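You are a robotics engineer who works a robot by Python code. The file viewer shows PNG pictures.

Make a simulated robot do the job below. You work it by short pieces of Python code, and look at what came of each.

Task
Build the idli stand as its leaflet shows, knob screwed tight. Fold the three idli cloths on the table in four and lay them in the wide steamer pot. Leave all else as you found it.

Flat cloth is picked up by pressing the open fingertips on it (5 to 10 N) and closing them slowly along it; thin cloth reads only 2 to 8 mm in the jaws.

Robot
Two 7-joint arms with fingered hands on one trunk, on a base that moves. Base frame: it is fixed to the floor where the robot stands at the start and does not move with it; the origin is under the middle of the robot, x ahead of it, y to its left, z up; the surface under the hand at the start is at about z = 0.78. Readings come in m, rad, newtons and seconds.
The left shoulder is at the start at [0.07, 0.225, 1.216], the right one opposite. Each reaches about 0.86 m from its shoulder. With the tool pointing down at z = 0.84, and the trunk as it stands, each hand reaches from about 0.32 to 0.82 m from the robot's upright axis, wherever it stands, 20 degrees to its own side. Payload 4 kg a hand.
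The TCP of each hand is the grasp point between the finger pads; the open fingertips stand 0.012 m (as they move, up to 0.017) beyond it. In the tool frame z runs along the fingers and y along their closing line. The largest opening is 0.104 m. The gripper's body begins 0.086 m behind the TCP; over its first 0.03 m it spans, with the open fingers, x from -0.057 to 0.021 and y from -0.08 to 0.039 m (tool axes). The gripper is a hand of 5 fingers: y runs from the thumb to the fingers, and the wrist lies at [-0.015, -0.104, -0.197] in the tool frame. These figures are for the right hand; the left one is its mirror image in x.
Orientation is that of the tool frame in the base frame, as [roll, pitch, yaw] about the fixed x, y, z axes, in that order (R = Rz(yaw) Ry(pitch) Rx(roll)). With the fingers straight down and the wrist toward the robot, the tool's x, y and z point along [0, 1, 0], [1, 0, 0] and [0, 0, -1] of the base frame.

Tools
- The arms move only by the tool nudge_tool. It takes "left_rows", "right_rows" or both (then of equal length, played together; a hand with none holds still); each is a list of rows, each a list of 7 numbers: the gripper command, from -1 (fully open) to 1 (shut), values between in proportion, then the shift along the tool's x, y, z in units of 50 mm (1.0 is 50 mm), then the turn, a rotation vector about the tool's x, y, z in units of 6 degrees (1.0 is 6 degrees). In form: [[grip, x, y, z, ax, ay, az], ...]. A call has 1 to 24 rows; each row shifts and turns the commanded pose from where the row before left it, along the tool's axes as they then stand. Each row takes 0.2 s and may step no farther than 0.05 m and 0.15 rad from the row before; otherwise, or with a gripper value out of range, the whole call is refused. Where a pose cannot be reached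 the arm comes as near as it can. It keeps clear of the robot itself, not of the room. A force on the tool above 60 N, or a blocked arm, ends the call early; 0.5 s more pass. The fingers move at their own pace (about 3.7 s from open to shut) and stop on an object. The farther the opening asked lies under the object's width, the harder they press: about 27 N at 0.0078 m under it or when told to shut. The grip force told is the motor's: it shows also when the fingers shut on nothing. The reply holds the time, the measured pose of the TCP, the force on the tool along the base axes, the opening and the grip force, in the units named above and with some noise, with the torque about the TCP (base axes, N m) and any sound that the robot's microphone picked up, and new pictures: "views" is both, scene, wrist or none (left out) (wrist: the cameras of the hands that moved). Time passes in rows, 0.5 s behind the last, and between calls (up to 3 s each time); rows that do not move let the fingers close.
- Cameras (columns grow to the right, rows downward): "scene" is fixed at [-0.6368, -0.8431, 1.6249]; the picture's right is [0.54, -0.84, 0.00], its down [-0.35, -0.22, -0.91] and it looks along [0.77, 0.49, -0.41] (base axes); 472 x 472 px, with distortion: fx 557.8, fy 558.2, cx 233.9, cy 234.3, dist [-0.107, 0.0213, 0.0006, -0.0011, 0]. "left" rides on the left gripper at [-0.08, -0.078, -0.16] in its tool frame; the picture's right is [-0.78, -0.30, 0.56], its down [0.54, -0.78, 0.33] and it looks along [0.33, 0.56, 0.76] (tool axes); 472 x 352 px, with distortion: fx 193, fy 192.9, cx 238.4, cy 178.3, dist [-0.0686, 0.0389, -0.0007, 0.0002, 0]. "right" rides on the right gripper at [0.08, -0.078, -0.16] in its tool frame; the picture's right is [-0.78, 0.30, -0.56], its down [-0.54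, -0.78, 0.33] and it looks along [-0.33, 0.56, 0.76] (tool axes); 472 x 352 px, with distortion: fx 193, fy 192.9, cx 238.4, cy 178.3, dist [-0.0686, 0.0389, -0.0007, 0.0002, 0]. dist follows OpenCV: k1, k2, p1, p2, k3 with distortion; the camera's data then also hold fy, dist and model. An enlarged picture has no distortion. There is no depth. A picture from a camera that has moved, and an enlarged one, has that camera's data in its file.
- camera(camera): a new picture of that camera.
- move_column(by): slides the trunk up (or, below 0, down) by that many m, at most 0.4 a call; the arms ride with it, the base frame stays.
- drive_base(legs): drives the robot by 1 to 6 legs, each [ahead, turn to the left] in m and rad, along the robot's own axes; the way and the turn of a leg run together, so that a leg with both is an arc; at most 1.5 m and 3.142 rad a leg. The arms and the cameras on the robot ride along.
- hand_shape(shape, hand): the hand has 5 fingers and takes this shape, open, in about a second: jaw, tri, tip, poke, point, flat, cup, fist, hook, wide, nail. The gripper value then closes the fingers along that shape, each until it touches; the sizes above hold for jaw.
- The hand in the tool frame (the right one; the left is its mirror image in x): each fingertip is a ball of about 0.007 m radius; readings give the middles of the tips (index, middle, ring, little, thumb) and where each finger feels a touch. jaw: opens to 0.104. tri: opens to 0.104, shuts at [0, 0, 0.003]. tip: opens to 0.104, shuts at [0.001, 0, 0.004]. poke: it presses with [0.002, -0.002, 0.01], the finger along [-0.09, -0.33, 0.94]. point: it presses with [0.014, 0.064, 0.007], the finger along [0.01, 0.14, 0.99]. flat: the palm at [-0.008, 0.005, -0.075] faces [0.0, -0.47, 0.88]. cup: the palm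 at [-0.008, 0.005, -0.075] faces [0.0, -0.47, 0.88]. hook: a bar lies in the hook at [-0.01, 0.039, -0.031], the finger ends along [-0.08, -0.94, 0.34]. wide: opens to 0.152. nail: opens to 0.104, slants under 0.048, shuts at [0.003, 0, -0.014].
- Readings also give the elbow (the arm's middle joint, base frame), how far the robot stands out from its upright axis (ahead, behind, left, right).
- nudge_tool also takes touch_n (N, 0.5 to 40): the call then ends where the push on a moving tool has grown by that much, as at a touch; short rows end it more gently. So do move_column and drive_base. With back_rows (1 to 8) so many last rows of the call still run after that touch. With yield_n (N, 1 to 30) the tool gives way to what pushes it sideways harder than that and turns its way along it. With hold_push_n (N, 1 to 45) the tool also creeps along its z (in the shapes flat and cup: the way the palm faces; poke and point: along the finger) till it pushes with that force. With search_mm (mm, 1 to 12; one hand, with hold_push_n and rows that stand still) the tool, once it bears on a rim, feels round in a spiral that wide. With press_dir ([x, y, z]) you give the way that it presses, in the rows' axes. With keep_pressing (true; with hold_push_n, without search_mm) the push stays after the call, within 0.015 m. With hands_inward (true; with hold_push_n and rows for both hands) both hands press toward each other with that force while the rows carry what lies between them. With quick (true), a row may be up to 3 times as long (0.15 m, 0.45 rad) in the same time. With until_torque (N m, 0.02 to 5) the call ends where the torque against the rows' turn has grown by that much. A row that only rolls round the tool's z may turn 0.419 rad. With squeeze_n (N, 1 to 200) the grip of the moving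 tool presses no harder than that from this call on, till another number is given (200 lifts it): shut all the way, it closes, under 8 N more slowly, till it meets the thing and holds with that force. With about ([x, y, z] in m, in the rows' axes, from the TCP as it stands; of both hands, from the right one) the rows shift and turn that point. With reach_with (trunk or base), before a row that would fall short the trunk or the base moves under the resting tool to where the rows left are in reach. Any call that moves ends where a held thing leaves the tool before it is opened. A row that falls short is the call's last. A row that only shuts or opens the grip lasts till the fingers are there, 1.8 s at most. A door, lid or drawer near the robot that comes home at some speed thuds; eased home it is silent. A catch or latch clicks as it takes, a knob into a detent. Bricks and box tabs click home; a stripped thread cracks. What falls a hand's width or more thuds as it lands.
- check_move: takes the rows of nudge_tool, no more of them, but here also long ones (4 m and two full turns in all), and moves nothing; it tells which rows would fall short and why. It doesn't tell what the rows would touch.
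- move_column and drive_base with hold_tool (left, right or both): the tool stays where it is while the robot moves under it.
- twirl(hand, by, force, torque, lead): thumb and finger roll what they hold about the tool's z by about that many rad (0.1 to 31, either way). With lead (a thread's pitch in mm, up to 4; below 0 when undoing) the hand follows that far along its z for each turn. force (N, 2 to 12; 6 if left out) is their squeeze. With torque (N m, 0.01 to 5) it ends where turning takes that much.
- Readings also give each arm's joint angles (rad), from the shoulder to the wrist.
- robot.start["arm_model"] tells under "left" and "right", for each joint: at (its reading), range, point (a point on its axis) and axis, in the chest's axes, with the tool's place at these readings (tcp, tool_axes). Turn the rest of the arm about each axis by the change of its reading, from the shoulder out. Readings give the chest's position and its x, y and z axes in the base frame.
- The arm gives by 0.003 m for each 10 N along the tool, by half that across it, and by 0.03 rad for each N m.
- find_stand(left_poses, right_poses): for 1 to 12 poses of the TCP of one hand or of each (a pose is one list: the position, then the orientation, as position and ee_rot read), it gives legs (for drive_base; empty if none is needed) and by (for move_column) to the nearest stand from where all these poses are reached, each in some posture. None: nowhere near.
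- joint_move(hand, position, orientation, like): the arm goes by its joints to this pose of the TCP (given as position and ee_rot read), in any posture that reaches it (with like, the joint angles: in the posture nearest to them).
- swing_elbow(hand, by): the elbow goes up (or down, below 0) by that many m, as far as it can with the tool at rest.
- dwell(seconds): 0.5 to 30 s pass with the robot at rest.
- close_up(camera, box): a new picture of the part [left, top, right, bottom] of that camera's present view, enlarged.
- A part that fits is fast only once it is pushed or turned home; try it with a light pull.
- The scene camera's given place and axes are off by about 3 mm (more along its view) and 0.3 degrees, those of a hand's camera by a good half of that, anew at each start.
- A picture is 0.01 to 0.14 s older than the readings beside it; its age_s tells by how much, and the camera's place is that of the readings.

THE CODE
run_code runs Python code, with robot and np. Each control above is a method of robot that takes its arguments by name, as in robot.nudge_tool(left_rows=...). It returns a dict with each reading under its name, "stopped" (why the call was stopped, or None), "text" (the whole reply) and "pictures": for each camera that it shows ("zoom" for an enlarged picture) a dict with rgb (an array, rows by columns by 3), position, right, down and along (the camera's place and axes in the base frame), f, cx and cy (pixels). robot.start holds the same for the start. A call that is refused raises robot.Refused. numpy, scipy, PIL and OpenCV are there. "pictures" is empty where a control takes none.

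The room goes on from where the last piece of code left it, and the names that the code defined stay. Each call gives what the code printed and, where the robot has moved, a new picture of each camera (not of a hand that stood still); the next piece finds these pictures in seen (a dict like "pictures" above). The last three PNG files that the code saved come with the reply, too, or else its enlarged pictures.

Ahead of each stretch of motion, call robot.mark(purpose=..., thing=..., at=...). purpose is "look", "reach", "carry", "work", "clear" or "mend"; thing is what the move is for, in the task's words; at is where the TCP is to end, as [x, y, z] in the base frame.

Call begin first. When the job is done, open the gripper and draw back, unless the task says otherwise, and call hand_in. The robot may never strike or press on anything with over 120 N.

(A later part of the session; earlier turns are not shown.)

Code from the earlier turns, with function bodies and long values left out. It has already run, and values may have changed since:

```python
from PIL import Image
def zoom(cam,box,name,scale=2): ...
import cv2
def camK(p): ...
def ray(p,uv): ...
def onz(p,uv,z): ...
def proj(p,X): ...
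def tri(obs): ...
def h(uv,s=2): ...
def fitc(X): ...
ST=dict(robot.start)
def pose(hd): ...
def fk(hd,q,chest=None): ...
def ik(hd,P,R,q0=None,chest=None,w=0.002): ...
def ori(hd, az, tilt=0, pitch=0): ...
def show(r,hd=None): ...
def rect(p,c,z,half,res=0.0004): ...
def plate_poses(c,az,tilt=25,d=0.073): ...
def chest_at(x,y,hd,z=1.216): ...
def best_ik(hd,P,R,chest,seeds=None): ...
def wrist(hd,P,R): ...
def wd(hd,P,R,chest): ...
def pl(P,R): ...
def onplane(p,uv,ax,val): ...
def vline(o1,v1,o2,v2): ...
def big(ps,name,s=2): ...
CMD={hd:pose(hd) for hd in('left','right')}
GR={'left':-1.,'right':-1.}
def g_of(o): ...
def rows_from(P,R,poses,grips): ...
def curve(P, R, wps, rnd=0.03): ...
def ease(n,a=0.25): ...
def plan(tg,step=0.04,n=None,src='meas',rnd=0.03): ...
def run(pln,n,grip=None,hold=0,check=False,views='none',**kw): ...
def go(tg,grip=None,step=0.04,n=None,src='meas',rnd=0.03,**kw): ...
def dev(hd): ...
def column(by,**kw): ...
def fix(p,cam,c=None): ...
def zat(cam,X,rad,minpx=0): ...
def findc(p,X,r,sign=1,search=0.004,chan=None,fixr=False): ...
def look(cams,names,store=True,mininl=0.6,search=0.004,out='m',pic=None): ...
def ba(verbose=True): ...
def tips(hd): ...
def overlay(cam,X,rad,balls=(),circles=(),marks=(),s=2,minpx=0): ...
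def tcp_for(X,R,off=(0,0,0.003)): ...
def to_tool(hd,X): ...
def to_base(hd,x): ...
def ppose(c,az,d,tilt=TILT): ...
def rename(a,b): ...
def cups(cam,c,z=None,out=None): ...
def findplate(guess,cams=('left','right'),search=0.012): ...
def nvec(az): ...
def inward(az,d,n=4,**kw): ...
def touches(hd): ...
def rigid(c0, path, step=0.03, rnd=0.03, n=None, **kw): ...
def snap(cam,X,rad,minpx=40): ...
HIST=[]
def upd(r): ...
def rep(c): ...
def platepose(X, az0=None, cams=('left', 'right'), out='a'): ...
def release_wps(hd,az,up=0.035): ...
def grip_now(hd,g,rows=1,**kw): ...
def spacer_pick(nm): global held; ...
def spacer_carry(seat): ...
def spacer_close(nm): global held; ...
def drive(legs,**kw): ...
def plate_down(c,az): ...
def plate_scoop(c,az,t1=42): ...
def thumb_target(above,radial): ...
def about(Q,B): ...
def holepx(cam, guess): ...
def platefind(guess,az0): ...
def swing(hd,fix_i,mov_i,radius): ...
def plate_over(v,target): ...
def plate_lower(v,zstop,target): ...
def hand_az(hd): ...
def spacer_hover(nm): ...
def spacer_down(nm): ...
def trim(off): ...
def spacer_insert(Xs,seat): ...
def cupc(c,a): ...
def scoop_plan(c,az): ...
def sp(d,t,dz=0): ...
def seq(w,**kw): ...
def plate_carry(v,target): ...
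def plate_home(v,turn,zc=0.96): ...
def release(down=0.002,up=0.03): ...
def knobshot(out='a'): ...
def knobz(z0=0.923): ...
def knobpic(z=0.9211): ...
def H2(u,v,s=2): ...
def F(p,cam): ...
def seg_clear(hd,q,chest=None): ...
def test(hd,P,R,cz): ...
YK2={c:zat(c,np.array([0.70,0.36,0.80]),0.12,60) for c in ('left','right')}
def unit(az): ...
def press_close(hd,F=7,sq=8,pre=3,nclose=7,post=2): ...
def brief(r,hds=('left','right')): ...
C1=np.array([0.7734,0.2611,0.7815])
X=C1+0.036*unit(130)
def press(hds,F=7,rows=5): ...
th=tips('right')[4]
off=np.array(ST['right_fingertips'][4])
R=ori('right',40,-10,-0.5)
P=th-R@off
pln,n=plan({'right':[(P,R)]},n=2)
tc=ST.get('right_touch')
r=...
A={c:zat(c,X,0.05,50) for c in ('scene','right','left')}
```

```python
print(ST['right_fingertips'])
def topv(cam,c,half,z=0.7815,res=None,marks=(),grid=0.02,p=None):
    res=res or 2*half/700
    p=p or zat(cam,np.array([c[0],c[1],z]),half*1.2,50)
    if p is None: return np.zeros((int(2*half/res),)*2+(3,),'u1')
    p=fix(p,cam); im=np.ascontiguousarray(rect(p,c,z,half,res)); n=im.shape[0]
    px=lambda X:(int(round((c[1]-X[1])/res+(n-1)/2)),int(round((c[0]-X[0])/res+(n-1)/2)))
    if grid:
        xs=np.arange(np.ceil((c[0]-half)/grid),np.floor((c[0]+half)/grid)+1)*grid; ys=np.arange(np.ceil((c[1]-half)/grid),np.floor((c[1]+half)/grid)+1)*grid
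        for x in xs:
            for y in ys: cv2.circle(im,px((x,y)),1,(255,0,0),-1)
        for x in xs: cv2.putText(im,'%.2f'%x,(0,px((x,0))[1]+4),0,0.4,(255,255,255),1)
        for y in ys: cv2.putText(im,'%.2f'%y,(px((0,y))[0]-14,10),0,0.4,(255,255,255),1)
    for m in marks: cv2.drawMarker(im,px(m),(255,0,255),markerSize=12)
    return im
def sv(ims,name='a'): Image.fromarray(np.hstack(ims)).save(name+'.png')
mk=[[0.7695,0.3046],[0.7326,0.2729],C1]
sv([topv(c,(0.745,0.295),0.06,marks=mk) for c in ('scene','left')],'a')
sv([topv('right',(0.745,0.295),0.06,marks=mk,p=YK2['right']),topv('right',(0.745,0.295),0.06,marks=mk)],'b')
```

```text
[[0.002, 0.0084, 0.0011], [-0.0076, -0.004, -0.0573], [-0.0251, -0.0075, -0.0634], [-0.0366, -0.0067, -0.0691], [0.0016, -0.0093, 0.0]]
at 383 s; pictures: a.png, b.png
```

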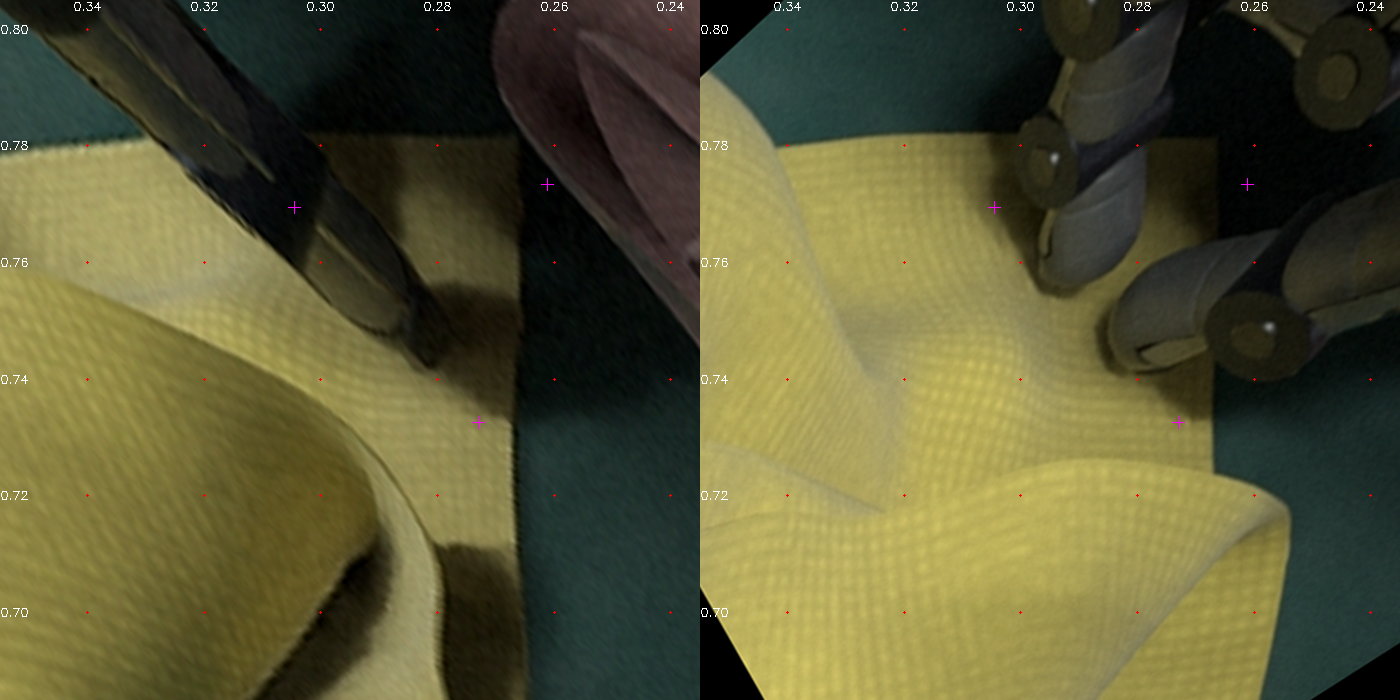

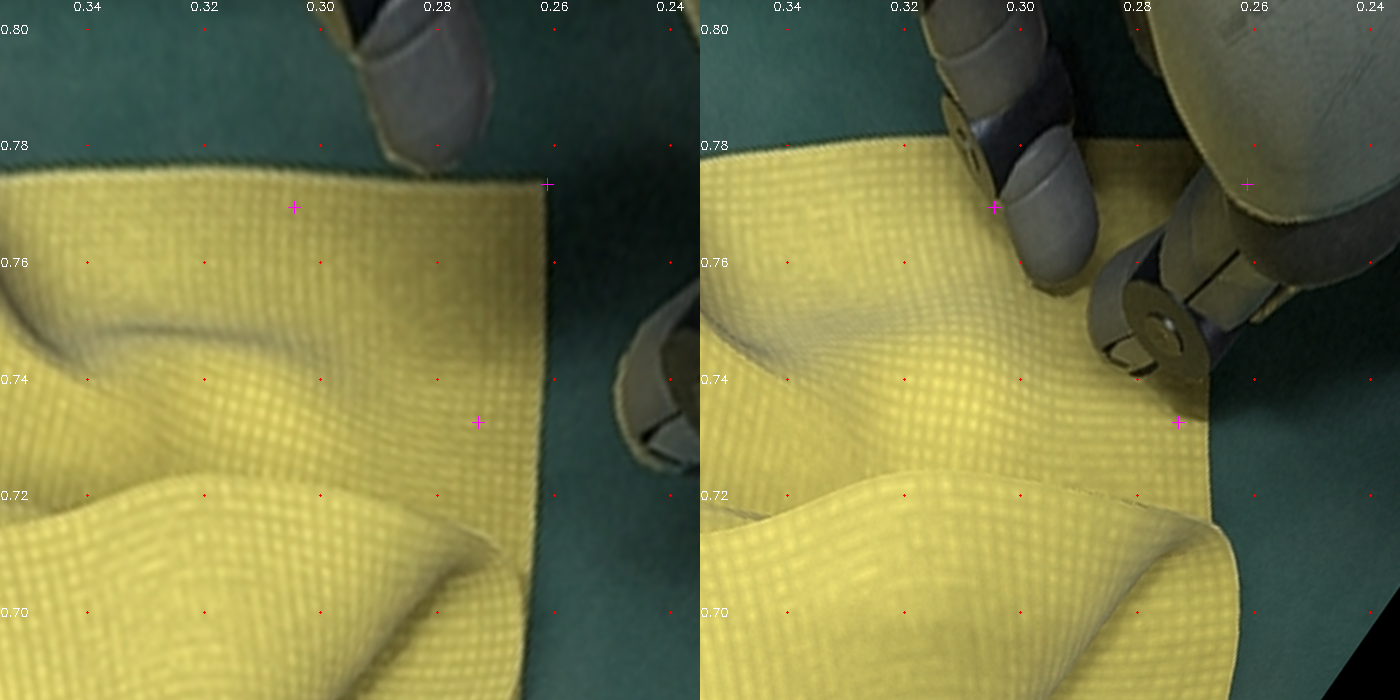

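```python
C1=np.array([0.781,0.266,0.7815]); X=C1+0.038*unit(134.5); X[2]=0.7925
R=ori('right',44,-10,-0.5); P=tcp_for(X,R)
robot.mark(purpose='mend',thing='yellow idli cloth',at=list(map(float,P)))
P0=pose('right')[0]
r=go({'right':[(P0+[0,0,0.005],R),(P+[0,0,0.001],R)]},n=4,rnd=0.002,grip={'right':[GR['right'],g_of(0.035),g_of(0.035),g_of(0.035)]},hold=2,squeeze_n=5)
r=press(['right'],6.5,7); brief(r,['right']); print(tips('right')[[0,4]])
def step_close(hd,os_,dz,**kw):
    P,R=pose(hd); d=R.T@np.array([0,0,-dz/len(os_)])/0.05
    r=upd(robot.nudge_tool(**{hd+'_rows':[[g_of(o)]+list(map(float,d))+[0,0,0] for o in os_]},views='none',**kw)); GR[hd]=g_of(os_[-1]); CMD[hd]=pose(hd); return r
r=step_close('right',[0.031,0.027,0.023,0.019],0.0015); brief(r,['right']); print(tips('right')[[0,4]],ST['right_fingertips'])
A={c:zat(c,X,0.04,45) for c in ('scene','right','left')}
big([p for p in A.values() if p is not None],'a',1)
```

```text
right [0.7538 0.2939 0.793 ] F [0.2, -1.5, 6.7] open 0.034 ff 0.1 el [0.379, 0.187, 1.097] [[0.003, 0.025, 0.0125], None, None, None, None]
t 385.9 stop None clear 0.124 {'left_mean force': [-0.21, -0.57, 0.17], 'right_mean force': [1.09, -1.0, 5.03]}
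[[0.7703 0.3093 0.7885]
 [0.7353 0.276  0.7909]]
right [0.7555 0.296  0.7927] F [4.9, 2.4, 6.9] open 0.0208 ff 5.5 el [0.379, 0.191, 1.097] [[0.0026, 0.0183, 0.0112], None, None, None, None]
t 387.6 stop None clear 0.126 {}
[[0.7665 0.3077 0.7881]
 [0.7463 0.2871 0.791 ]] [[0.0016, 0.016, 0.0044], [-0.0093, -0.0028, -0.0565], [-0.0247, -0.0051, -0.0639], [-0.0371, -0.0064, -0.069], [0.0003, -0.0128, 0.0017]]
at 388 s; pictures: scene, right, a.png
```

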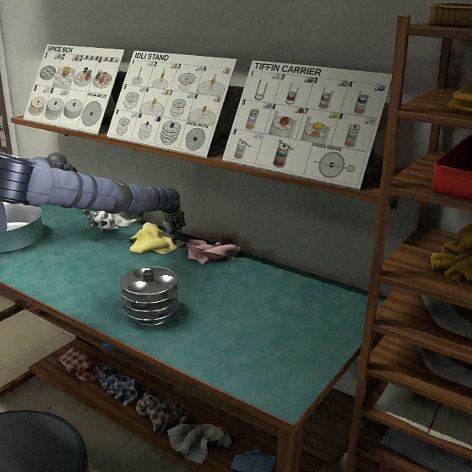

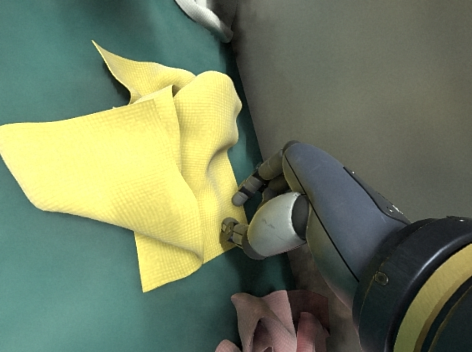

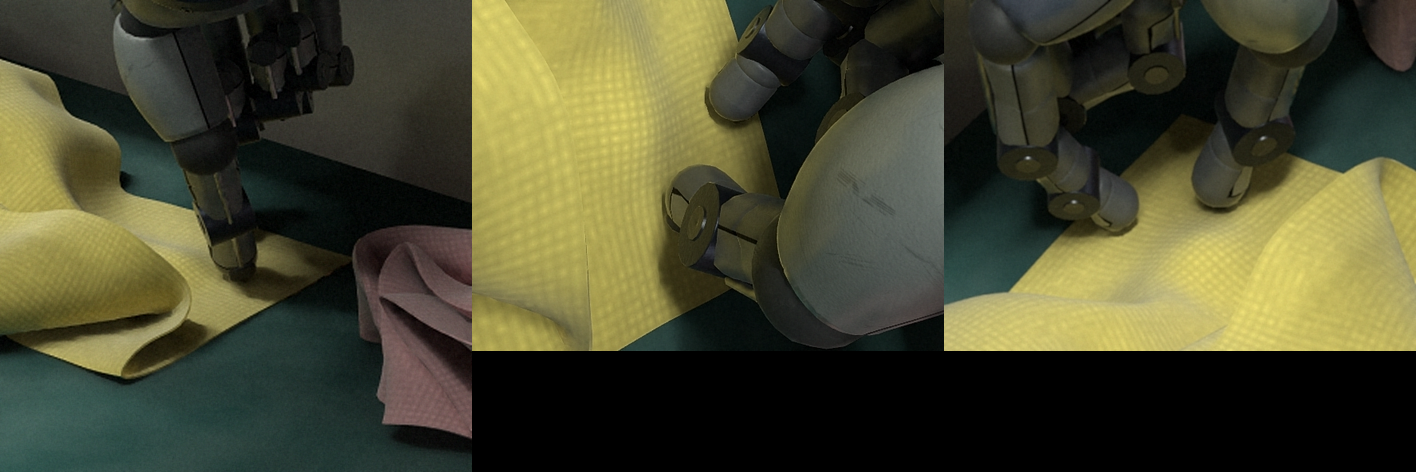

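```python
X=C1+0.039*unit(134.5); X[2]=0.7925
R=ori('right',44,-36,0.5); P=tcp_for(X,R)
robot.mark(purpose='mend',thing='yellow idli cloth',at=list(map(float,P)))
P0,Rc=pose('right')
r=go({'right':[(P0+[0,0,0.004],Rc),(P+[0,0,0.001],R)]},n=8,rnd=0.002,grip={'right':[GR['right']]+[g_of(0.036)]*7},squeeze_n=8)
r=press(['right'],8,7); brief(r,['right']); print(tips('right')[[0,4]],ST['right_fingertips'])
```

```text
STOPPED stopped in row 1 (right hand): the held thing left the tool; the commanded pose is now the measured one
right [0.755  0.2964 0.7926] F [0.2, -0.6, 9.1] open 0.035 ff 0.1 el [0.379, 0.188, 1.096] [[0.0028, 0.025, 0.0122], None, None, None, [0.0033, -0.0278, 0.0116]]
t 390.9 stop None clear 0.123 {'left_mean force': [0.11, 0.05, 0.62], 'right_mean force': [0.82, -1.07, 7.39]}
[[0.7722 0.3118 0.7893]
 [0.7374 0.279  0.79  ]] [[-0.0002, 0.0231, 0.0035], [-0.0085, -0.0039, -0.0464], [-0.0249, -0.0071, -0.055], [-0.0357, -0.0085, -0.0619], [0.0001, -0.0248, 0.0025]]
at 391 s; pictures: scene, right
```

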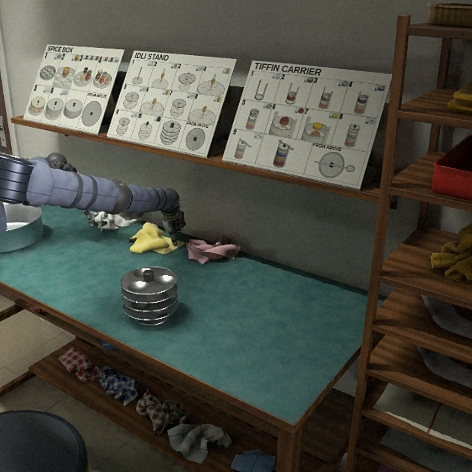

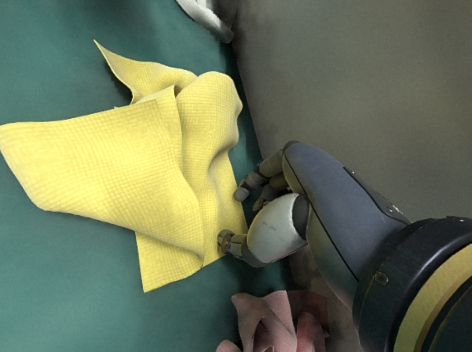

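```python
P0,Rc=pose('right')
r=go({'right':[(P0+[0,0,0.003],Rc),(P+[0,0,0.001],R)]},n=7,rnd=0.002,squeeze_n=8)
r=press(['right'],8,7); brief(r,['right']); print(tips('right')[[0,4]],ST['right_fingertips'])
tc=ST.get('right_touch')
if tc and tc[0] is not None and tc[4] is not None:
    r=step_close('right',[0.031,0.027,0.023,0.019],0.0015); brief(r,['right']); print(tips('right')[[0,4]],ST['right_fingertips'])
A={c:zat(c,X,0.04,45) for c in ('scene','right','left')}
big([p for p in A.values() if p is not None],'a',1)
```

```text
right [0.751  0.2954 0.7921] F [-2.5, -1.9, 9.1] open 0.036 ff 0.0 el [0.366, 0.144, 1.085] [[0.0038, 0.0278, 0.0119], None, None, None, [0.0026, -0.0308, 0.0124]]
t 394.5 stop None clear 0.097 {'left_mean force': [0.11, -0.33, -0.25], 'right_mean force': [-1.07, -1.85, 7.6]}
[[0.7704 0.3114 0.7891]
 [0.733  0.2754 0.7889]] [[0.0002, 0.0251, 0.0036], [-0.0093, -0.0046, -0.0468], [-0.0249, -0.0071, -0.055], [-0.0369, -0.0082, -0.0614], [0.0003, -0.0268, 0.0037]]
right [0.7535 0.2963 0.7912] F [3.7, -0.6, 7.5] open 0.0195 ff 5.5 el [0.365, 0.145, 1.084] [[0.003, 0.0142, 0.0115], None, None, None, None]
t 396.4 stop None clear 0.095 {}
[[0.7639 0.3058 0.7878]
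 [0.7481 0.2922 0.7892]] [[0.0017, 0.014, 0.0031], [-0.0093, -0.0036, -0.0549], [-0.0239, -0.0066, -0.0608], [-0.0361, -0.0071, -0.0675], [0.0018, -0.0067, 0.0011]]
at 396 s; pictures: scene, right, a.png
```

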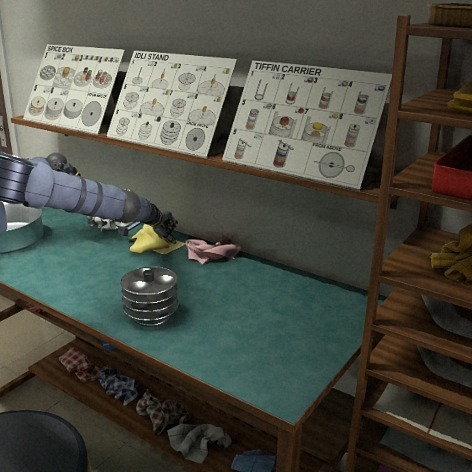

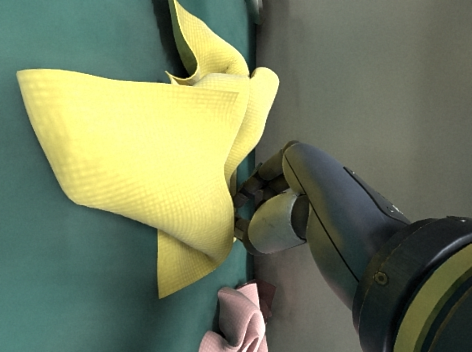

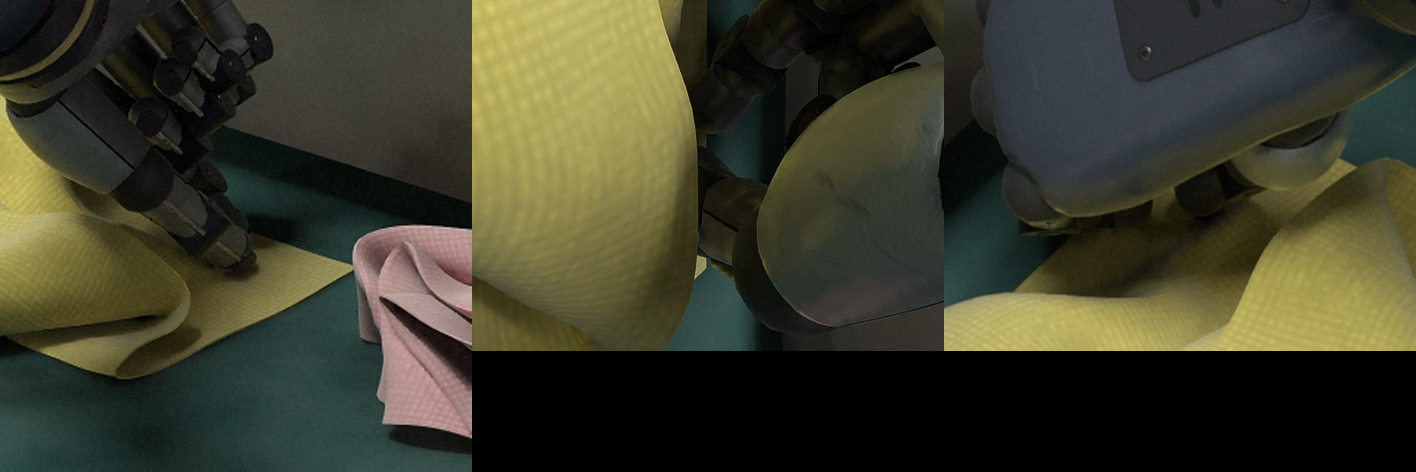

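```python
mk=[[0.7704,0.3114],[0.733,0.2754],[0.7639,0.3058],[0.7481,0.2922],C1]
z=zat('scene',X,0.025,30)
sv([topv('scene',(0.745,0.295),0.06,marks=mk)],'a'); big([z],'b',2)
for k in robot.start:
    if k not in ('pictures','arm_model','text'): print(k,robot.start[k] if len(str(robot.start[k]))<200 else '...')
print(HIST[-1]['text'])
```

```text
stopped None
time_s 0.0
left_position [0.4412, 0.0028, 0.9512]
left_ee_rot [-3.142, 0.0, 1.571]
left_contact_force [0.0, 0.0, 0.0]
left_torque [0.0, 0.0, 0.0]
left_opening 0.1036
left_finger_force 0.1
left_shape jaw
left_fingertips [[-0.0061, 0.0579, 0.0032], [0.0106, 0.0589, 0.0038], [0.0276, 0.06, 0.0003], [0.0436, 0.0568, -0.019], [-0.0002, -0.0597, 0.0016]]
left_joint angles [0.475, 0.003, -0.789, 2.135, -0.131, -2.007, 0.724]
left_elbow [0.233, 0.212, 0.929]
right_position [0.3321, -0.3862, 0.9969]
right_ee_rot [-3.141, -0.002, 1.573]
right_contact_force [0.0, 0.0, 0.0]
right_torque [0.0, 0.0, 0.0]
right_opening 0.1036
right_finger_force 0.0
right_shape jaw
right_fingertips [[0.0055, 0.0583, 0.0032], [-0.0107, 0.0591, 0.0045], [-0.0284, 0.059, -0.0002], [-0.0429, 0.058, -0.019], [0.0009, -0.0588, 0.0023]]
right_joint angles [0.33, 2.253, -0.866, 2.51, 0.75, -0.361, 1.288]
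right_elbow [0.019, -0.491, 1.406]
trunk travel left (down, up) [-0.711, 0.229]
robot x, y, heading [0.0019, -0.0034, -0.0]
stands out [0.52, 0.27, 0.31, 0.57]
chest position [0.0001, -0.0002, 1.2159]
chest axes [[1.0, 0.0, -0.0001], [0.0, 1.0, 0.0002], [0.0001, -0.0002, 1.0]]
time_s: 396.4
left_position: [0.5994, 0.5006, 0.8951]
left_ee_rot: [3.142, 0.344, 1.051]
left_contact_force: [-0.1, -0.5, -0.1]
left_torque: [-0.07, -0.17, -0.1]
left_opening: 0.0389
left_finger_force: 0.1
left_shape: tip
left_fingertips: [[0.0007, 0.0279, 0.0046], [0.0088, -0.0042, -0.0473], [0.0248, -0.007, -0.0552], [0.0364, -0.0093, -0.0609], [-0.0004, -0.0273, 0.0032]]
left_joint angles: [0.777, 0.581, -0.873, 1.587, 1.061, -1.023, 0.333]
left_elbow: [0.316, 0.824, 1.038]
right_position: [0.7535, 0.2963, 0.7912]
right_ee_rot: [3.129, 0.63, 2.335]
right_contact_force: [3.7, -0.6, 7.5]
right_torque: [0.4, -0.33, 0.13]
right_opening: 0.0195
right_finger_force: 5.5
right_shape: tip
right_fingertips: [[0.0017, 0.014, 0.0031], [-0.0093, -0.0036, -0.0549], [-0.0239, -0.0066, -0.0608], [-0.0361, -0.0071, -0.0675], [0.0018, -0.0067, 0.0011]]
right_touch: [[0.003, 0.0142, 0.0115], -, -, -, -]
right_joint angles: [1.101, 0.236, -1.604, 0.855, 0.445, -0.527, 0.265]
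right_elbow: [0.365, 0.145, 1.084]
right joints allow a turn about the tool's z of: [1.222, -0.175]
trunk travel left (down, up): [-0.727, 0.213]
robot x, y, heading: [0.0203, 0.4468, -0.05]
stands out: [0.77, 0.27, 0.48, 0.35]
chest position: [0.0187, 0.4449, 1.2316]
chest axes: [[0.9988, -0.048, 0.0006], [0.048, 0.9988, -0.0005], [-0.0006, 0.0005, 1.0]]
at 396 s; pictures: a.png, b.png
```

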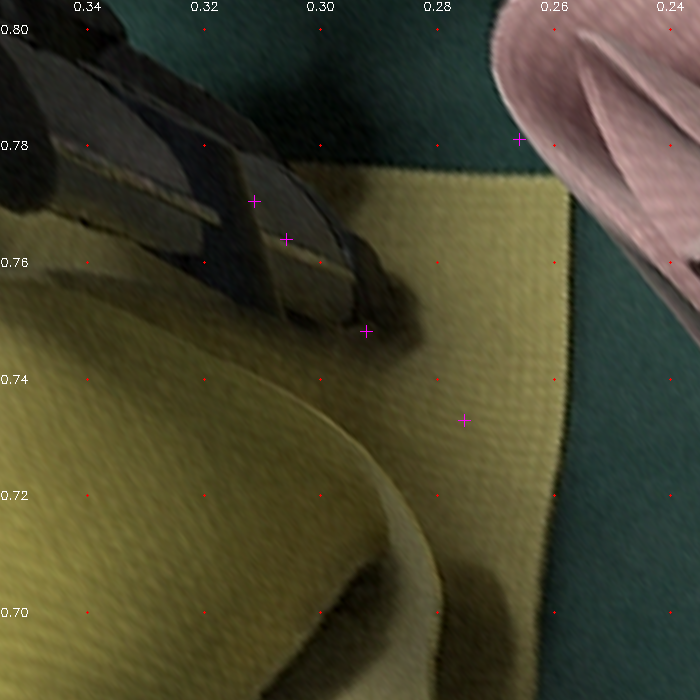

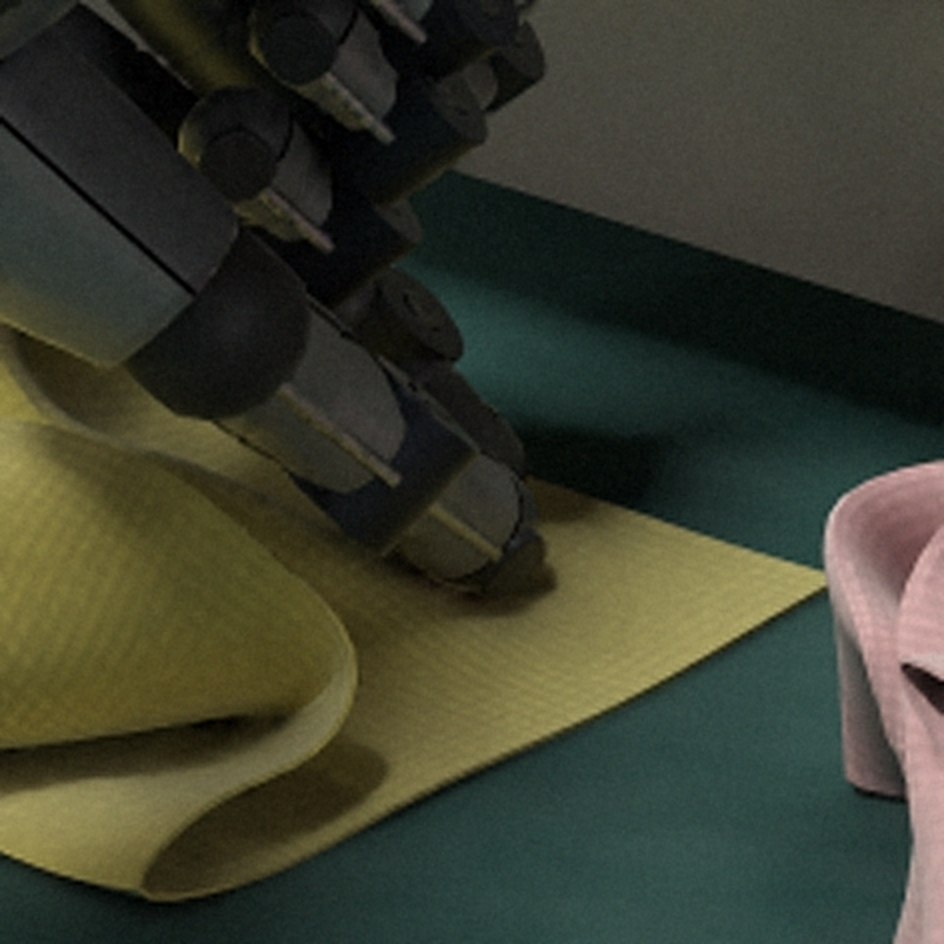

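```python
C1=np.array([0.7745,0.257,0.7815]); X=C1+0.040*unit(133); X[2]=0.7925
R=ori('right',44,-36,0.7); P=tcp_for(X,R)
P0,Rc=pose('right')
r=go({'right':[(P0+[0,0,0.004],Rc),(P+[0.002,0,0.001],R)]},n=4,rnd=0.002,grip={'right':g_of(0.036)},squeeze_n=4)
r=press(['right'],12,8); brief(r,['right']); print(tips('right')[[0,4]],ST['right_fingertips'])
def st(hd):
    T=tips(hd); tc=ST.get(hd+'_touch') or [None]*5
    print('  F',ST.get(hd+'_mean force',ST[hd+'_contact_force']),'open',ST[hd+'_opening'],'ff',ST[hd+'_finger_force'],'idx',T[0].round(4),'th',T[4].round(4),'gap %.4f'%np.linalg.norm(T[0]-T[4]),'touch',[t is not None for t in (tc[0],tc[4])],ST['stopped'])
    return np.linalg.norm(T[0]-T[4]),tc[0] is not None,tc[4] is not None
gp,a,b=st('right')
if a and b:
    for S in (4,5,6):
        grip_now('right',1,1,squeeze_n=S); print(S,ST['time_s'],end=''); gp,a,b=st('right')
        if not(a and b) or gp<0.02: break
z=zat('scene',X,0.025,30); big([z],'b',2)
```

```text
right [0.7459 0.2865 0.7912] F [-0.8, -1.6, 11.9] open 0.032 ff 0.3 el [0.361, 0.131, 1.083] [[0.0018, 0.0252, 0.0129], None, None, None, [0.002, -0.0261, 0.0126]]
t 399.5 stop None clear 0.088 {'left_mean force': [0.54, 0.03, -1.01], 'right_mean force': [-0.92, -1.72, 10.65]}
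[[0.7637 0.3004 0.788 ]
 [0.7318 0.2674 0.7899]] [[0.0001, 0.0224, 0.0041], [-0.0078, -0.0037, -0.049], [-0.025, -0.007, -0.0567], [-0.0369, -0.0078, -0.063], [-0.0026, -0.0234, 0.0032]]
  F [-0.92, -1.72, 10.65] open 0.032 ff 0.3 idx [0.7637 0.3004 0.788 ] th [0.7318 0.2674 0.7899] gap 0.0459 touch [True, True] None
4 400.2  F [-0.37, -1.35, 11.34] open 0.031 ff 4.2 idx [0.764  0.3    0.7897] th [0.735  0.2715 0.7903] gap 0.0407 touch [True, True] None
5 400.9  F [0.83, -0.69, 11.02] open 0.0304 ff 4.9 idx [0.7641 0.3006 0.7881] th [0.7364 0.275  0.7906] gap 0.0378 touch [True, True] None
6 401.6  F [1.05, -0.43, 11.29] open 0.0254 ff 6.1 idx [0.7634 0.3003 0.7881] th [0.7374 0.2756 0.7903] gap 0.0359 touch [True, True] None
at 402 s; pictures: scene, right, b.png
```

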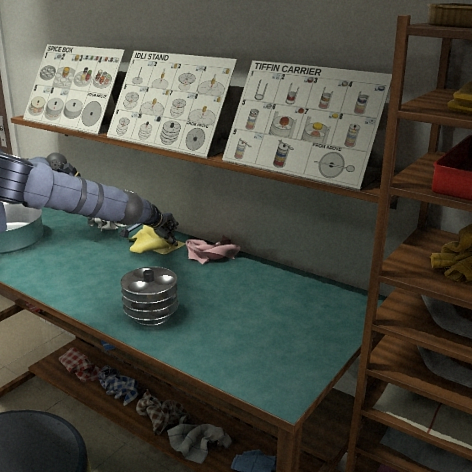

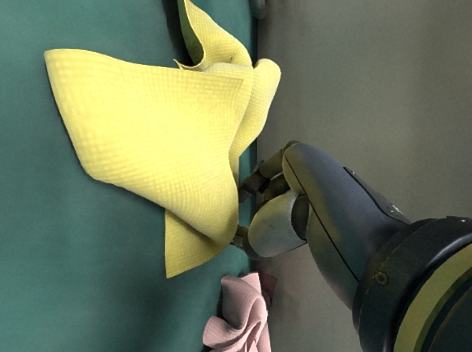

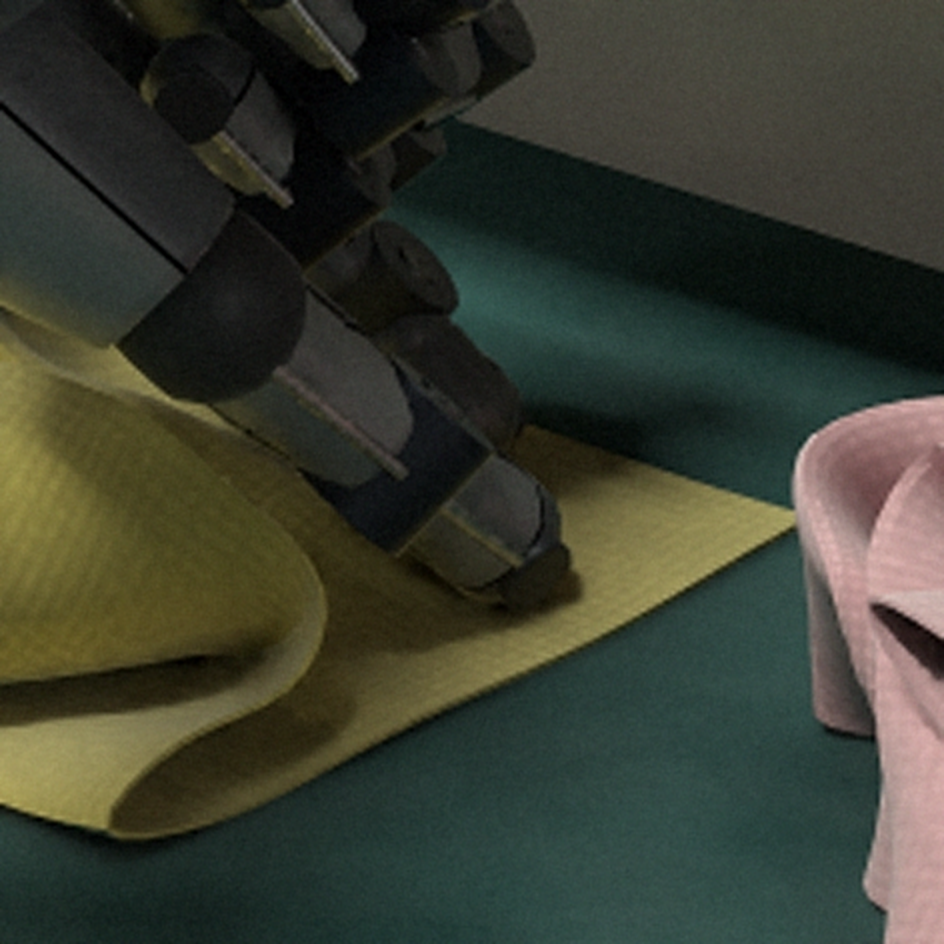

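```python
for S in (6,6,6.5,7,7,7.5):
    grip_now('right',1,2,squeeze_n=S); print(S,ST['time_s'],end=''); gp,a,b=st('right')
    if not(a and b) or gp<0.018: break
z=zat('scene',X,0.025,30); z2=zat('left',X,0.04,30); big([z,z2],'b',2)
```

```text
6 402.4  F [2.62, -0.18, 10.78] open 0.0215 ff 6.0 idx [0.7632 0.3001 0.7882] th [0.7423 0.282  0.7898] gap 0.0276 touch [True, False] None
at 405 s; pictures: scene, right, b.png
```

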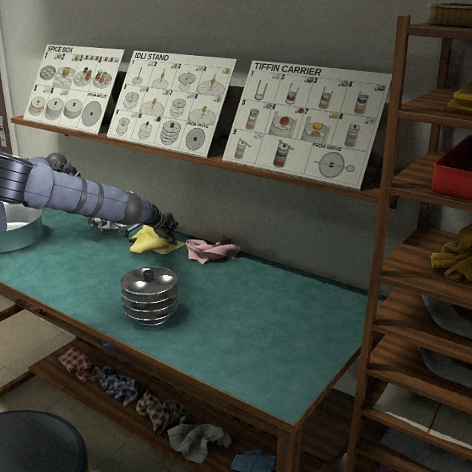

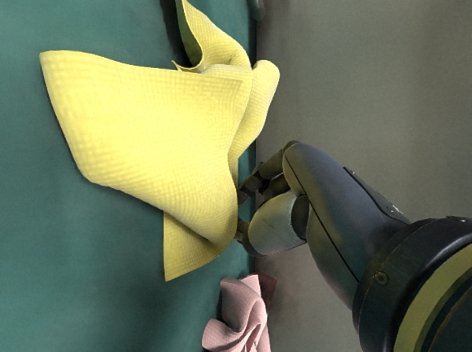

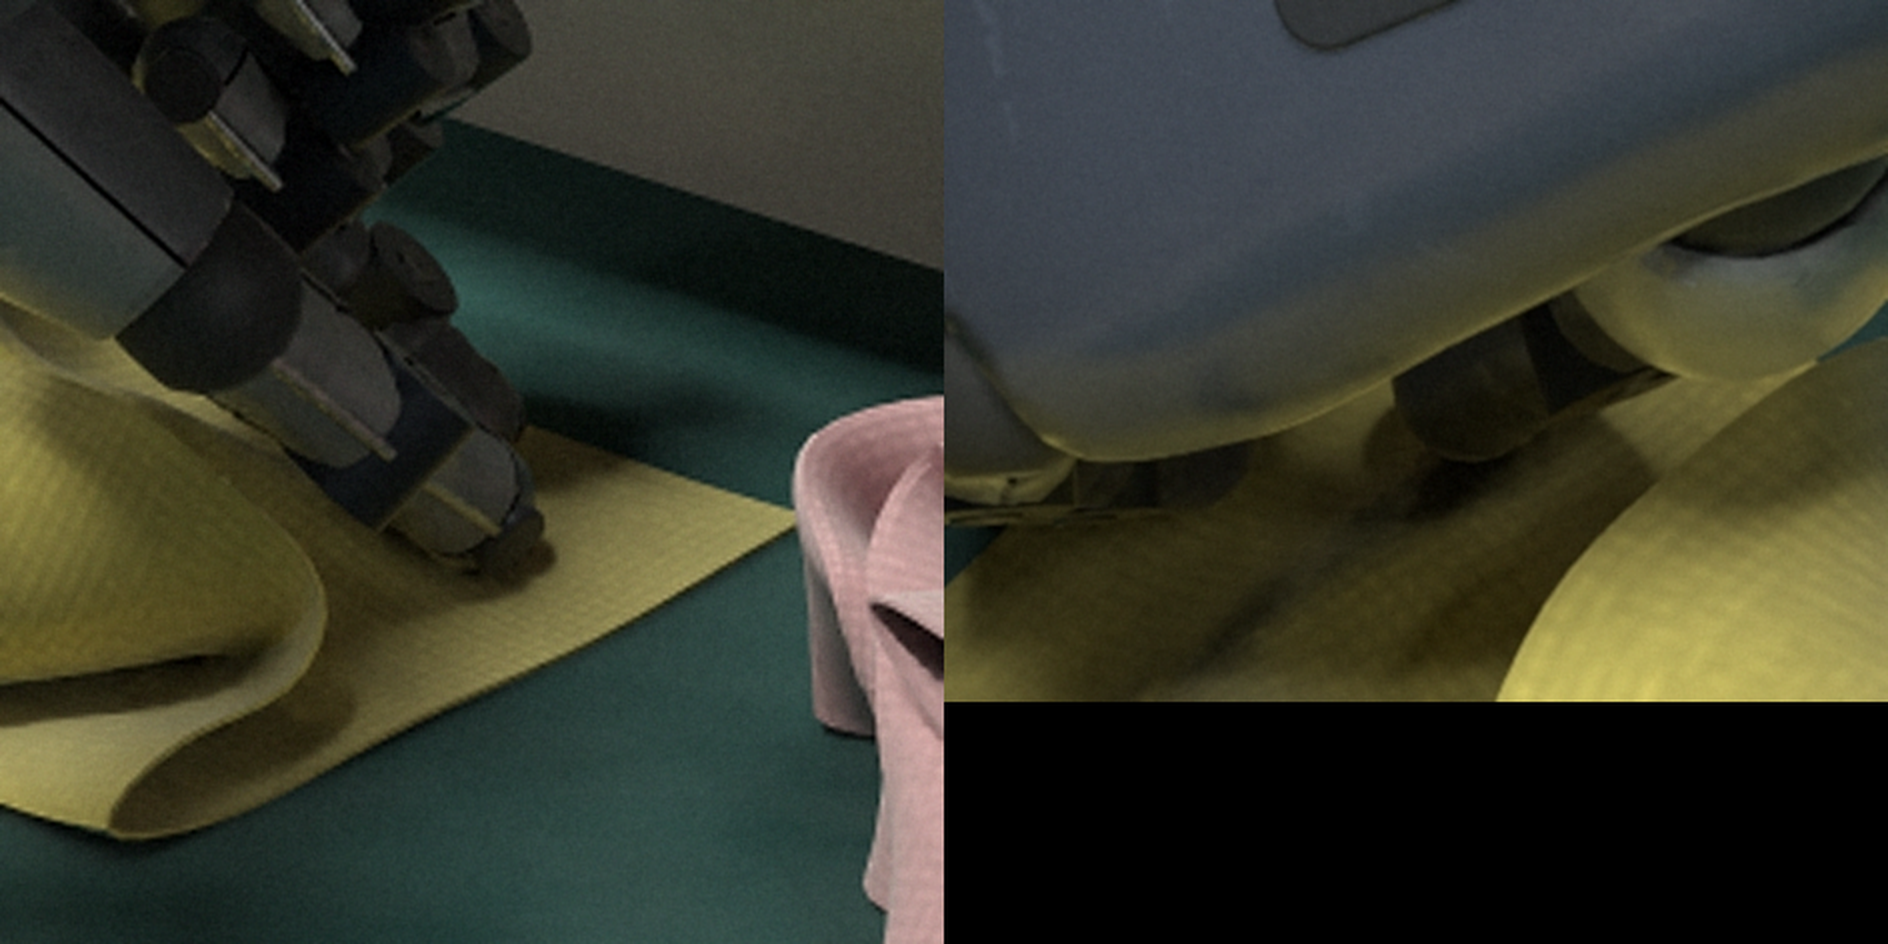

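```python
X=np.array([0.759,0.294,0.7925])
R=ori('right',88,-28,0.7); P=tcp_for(X,R)
robot.mark(purpose='mend',thing='yellow idli cloth',at=list(map(float,P)))
P0,Rc=pose('right')
tg={'right':[(P0+[0,0,0.007],Rc),(P+[0,0,0.006],R),(P+[0,0,0.001],R)]}
go(tg,rnd=0.002,check=True)
r=go(tg,rnd=0.002,grip={'right':g_of(0.044)},squeeze_n=4); brief(r,['right'])
r=press(['right'],11,8); brief(r,['right']); print(tips('right')[[0,4]],ST['right_fingertips'])
gp,a,b=st('right')
z=zat('scene',X,0.04,30); z2=zat('right',X,0.05,30); big([z,z2],'b',2)
```

```text
right hand would fall short: row 9 (row 9: the arm is stretched; short by 0.004 m and 0.017 rad; the last pose is in reach with the trunk moved by -0.05 m; with reach_with the robot looks for a place from which the rows are in reach)
right fingertips at the last pose, as now bent (base frame): [[0.758, 0.309, 0.786], [0.736, 0.289, 0.846], [0.748, 0.286, 0.86], [0.756, 0.285, 0.869], [0.756, 0.282, 0.788]]
right [0.7537 0.2902 0.7938] F [0.8, -2.1, 0.4] open 0.0449 ff 0.1 el [0.381, 0.206, 1.1] None
t 408.4 stop None clear 0.124 {'right hand out of reach, approached as far as the arm can': 'row 9 (row 9: the arm is stretched; short by 0.004 m and 0.017 rad)'}
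right [0.7517 0.291  0.7921] F [0.1, -1.6, 4.5] open 0.0446 ff 0.0 el [0.381, 0.217, 1.101] [[0.0028, 0.0302, 0.0122], None, None, None, [0.002, -0.0347, 0.0116]]
t 409.1 stop None clear 0.128 {'right hand out of reach, approached as far as the arm can': 'row 1 (row 1: the arm is stretched; short by 0.0 m and 0.0 rad)'}
[[0.7565 0.3197 0.7884]
 [0.7507 0.261  0.7904]] [[-0.0001, 0.029, 0.0043], [-0.0091, -0.0034, -0.0476], [-0.0251, -0.0074, -0.0558], [-0.036, -0.0082, -0.0618], [-0.0008, -0.03, 0.0023]]
  F [2.62, -0.18, 10.78] open 0.0446 ff 0.0 idx [0.7565 0.3197 0.7884] th [0.7507 0.261  0.7904] gap 0.0590 touch [True, True] None
at 409 s; pictures: scene, right, b.png
```

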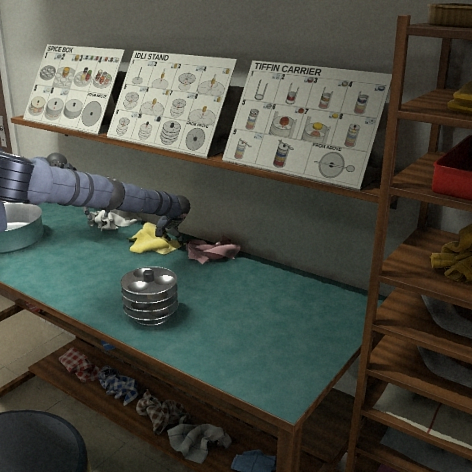

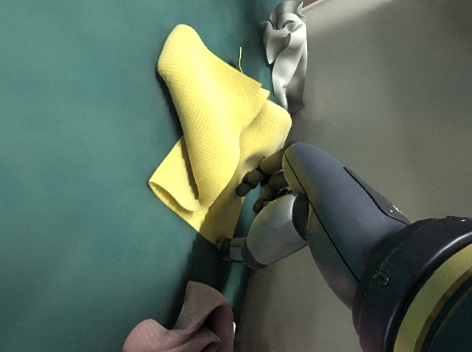

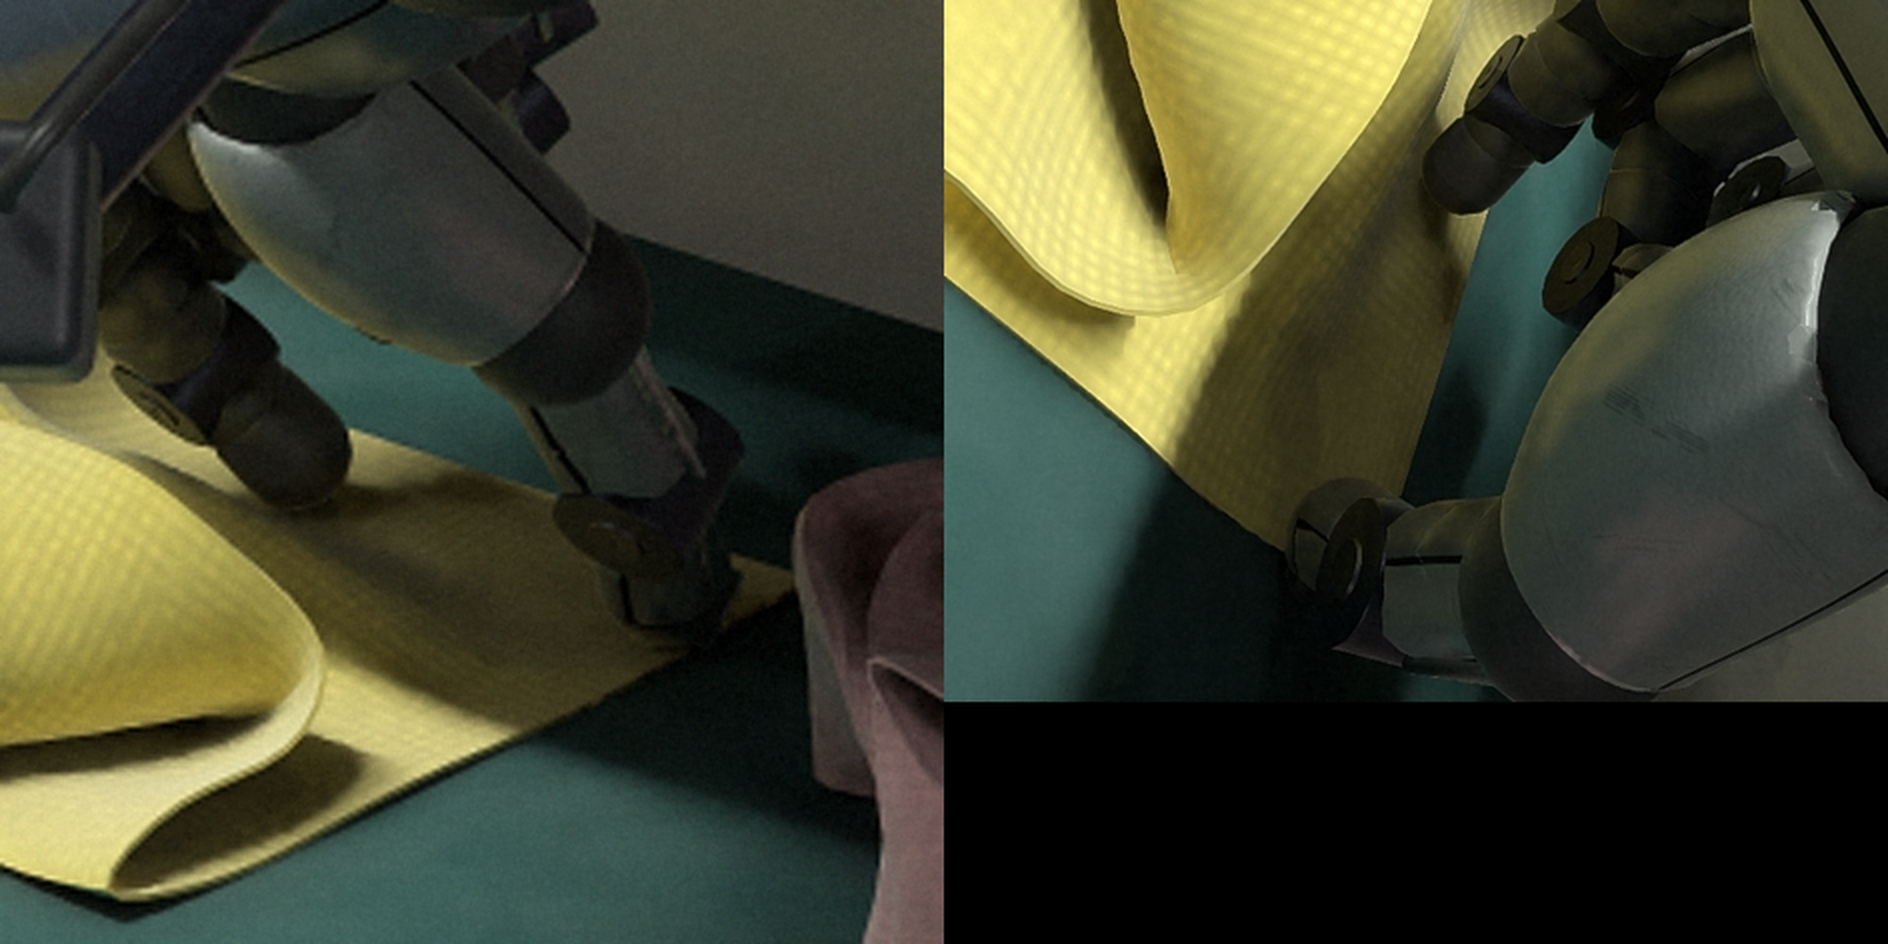

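```python
def st(hd):
    T=tips(hd); tc=ST.get(hd+'_touch') or [None]*5
    print('  F',HIST[-1].get(hd+'_mean force',ST[hd+'_contact_force']),'open',ST[hd+'_opening'],'ff',ST[hd+'_finger_force'],'idx',T[0].round(4),'th',T[4].round(4),'gap %.4f'%np.linalg.norm(T[0]-T[4]),'touch',[t is not None for t in (tc[0],tc[4])],ST['stopped'])
    return np.linalg.norm(T[0]-T[4]),tc[0] is not None,tc[4] is not None
robot.mark(purpose='reach',thing='yellow idli cloth',at=[0.752,0.291,0.791])
r=column(-0.0025); gp,a,b=st('right')
zs=[]
if a and b:
    for S in (4,4.5,5):
        grip_now('right',1,1,squeeze_n=S); print(S,ST['time_s'],end=''); gp,a,b=st('right')
        zs.append(zat('scene',X,0.04,30))
        if not(a and b) or gp<0.02: break
big(zs,'b',1)
z2=zat('right',X,0.05,30); big([z2],'c',2)
```

```text
F [0.7, -1.3, 6.7] open 0.0452 ff 0.1 idx [0.7569 0.32   0.7882] th [0.7512 0.2605 0.7894] gap 0.0598 touch [True, True] None
4 413.4  F [-0.31, -0.13, 8.38] open 0.0 ff 4.2 idx [0.7542 0.2993 0.7879] th [0.7538 0.2884 0.7909] gap 0.0114 touch [True, False] None
at 413 s; pictures: scene, right, b.png, c.png
```

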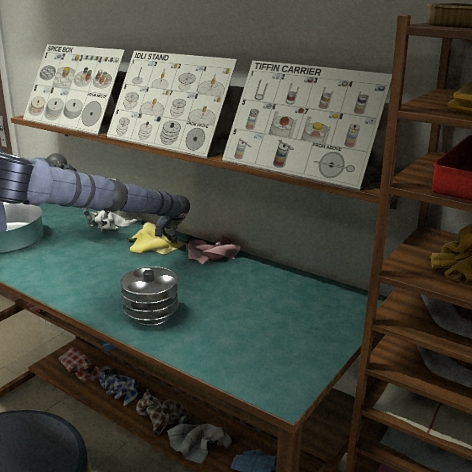

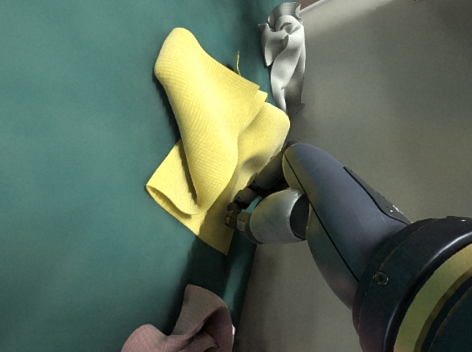

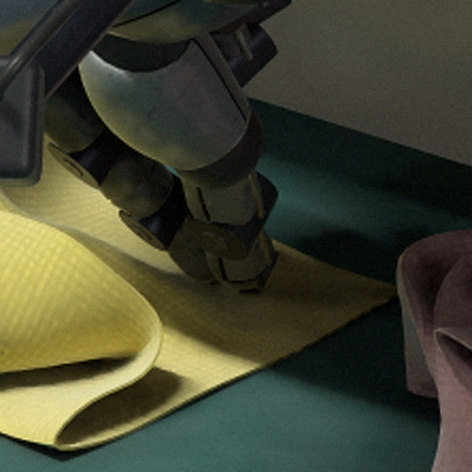

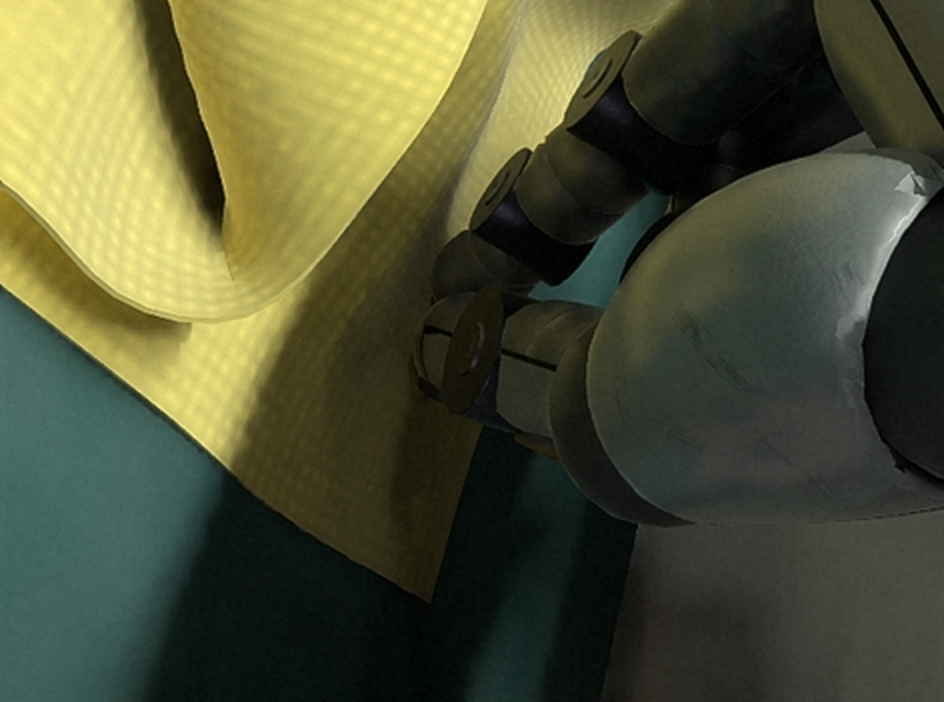

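```python
robot.mark(purpose='clear',thing='yellow idli cloth',at=[0.63,0.30,0.88])
P0,Rc=pose('right')
r=go({'right':[(P0+[-0.004,0,0.03],Rc),(np.array([0.63,0.29,0.885]),ori('right',40,5))]},grip={'right':g_of(0.04)},rnd=0.02); brief(r,['right'])
X=np.array([0.675,0.445,0.795])
B={c:zat(c,X,0.06,50) for c in ('left','right','scene')}
big([B['left'],B['right']],'a',2); big([B['scene']],'b',2)
```

```text
right [0.6291 0.2878 0.88  ] F [2.0, -0.1, -0.9] open 0.0396 ff 0.1 el [0.362, 0.048, 1.252] None
t 416.2 stop None clear 0.178 {}
at 416 s; pictures: scene, right, a.png, b.png
```

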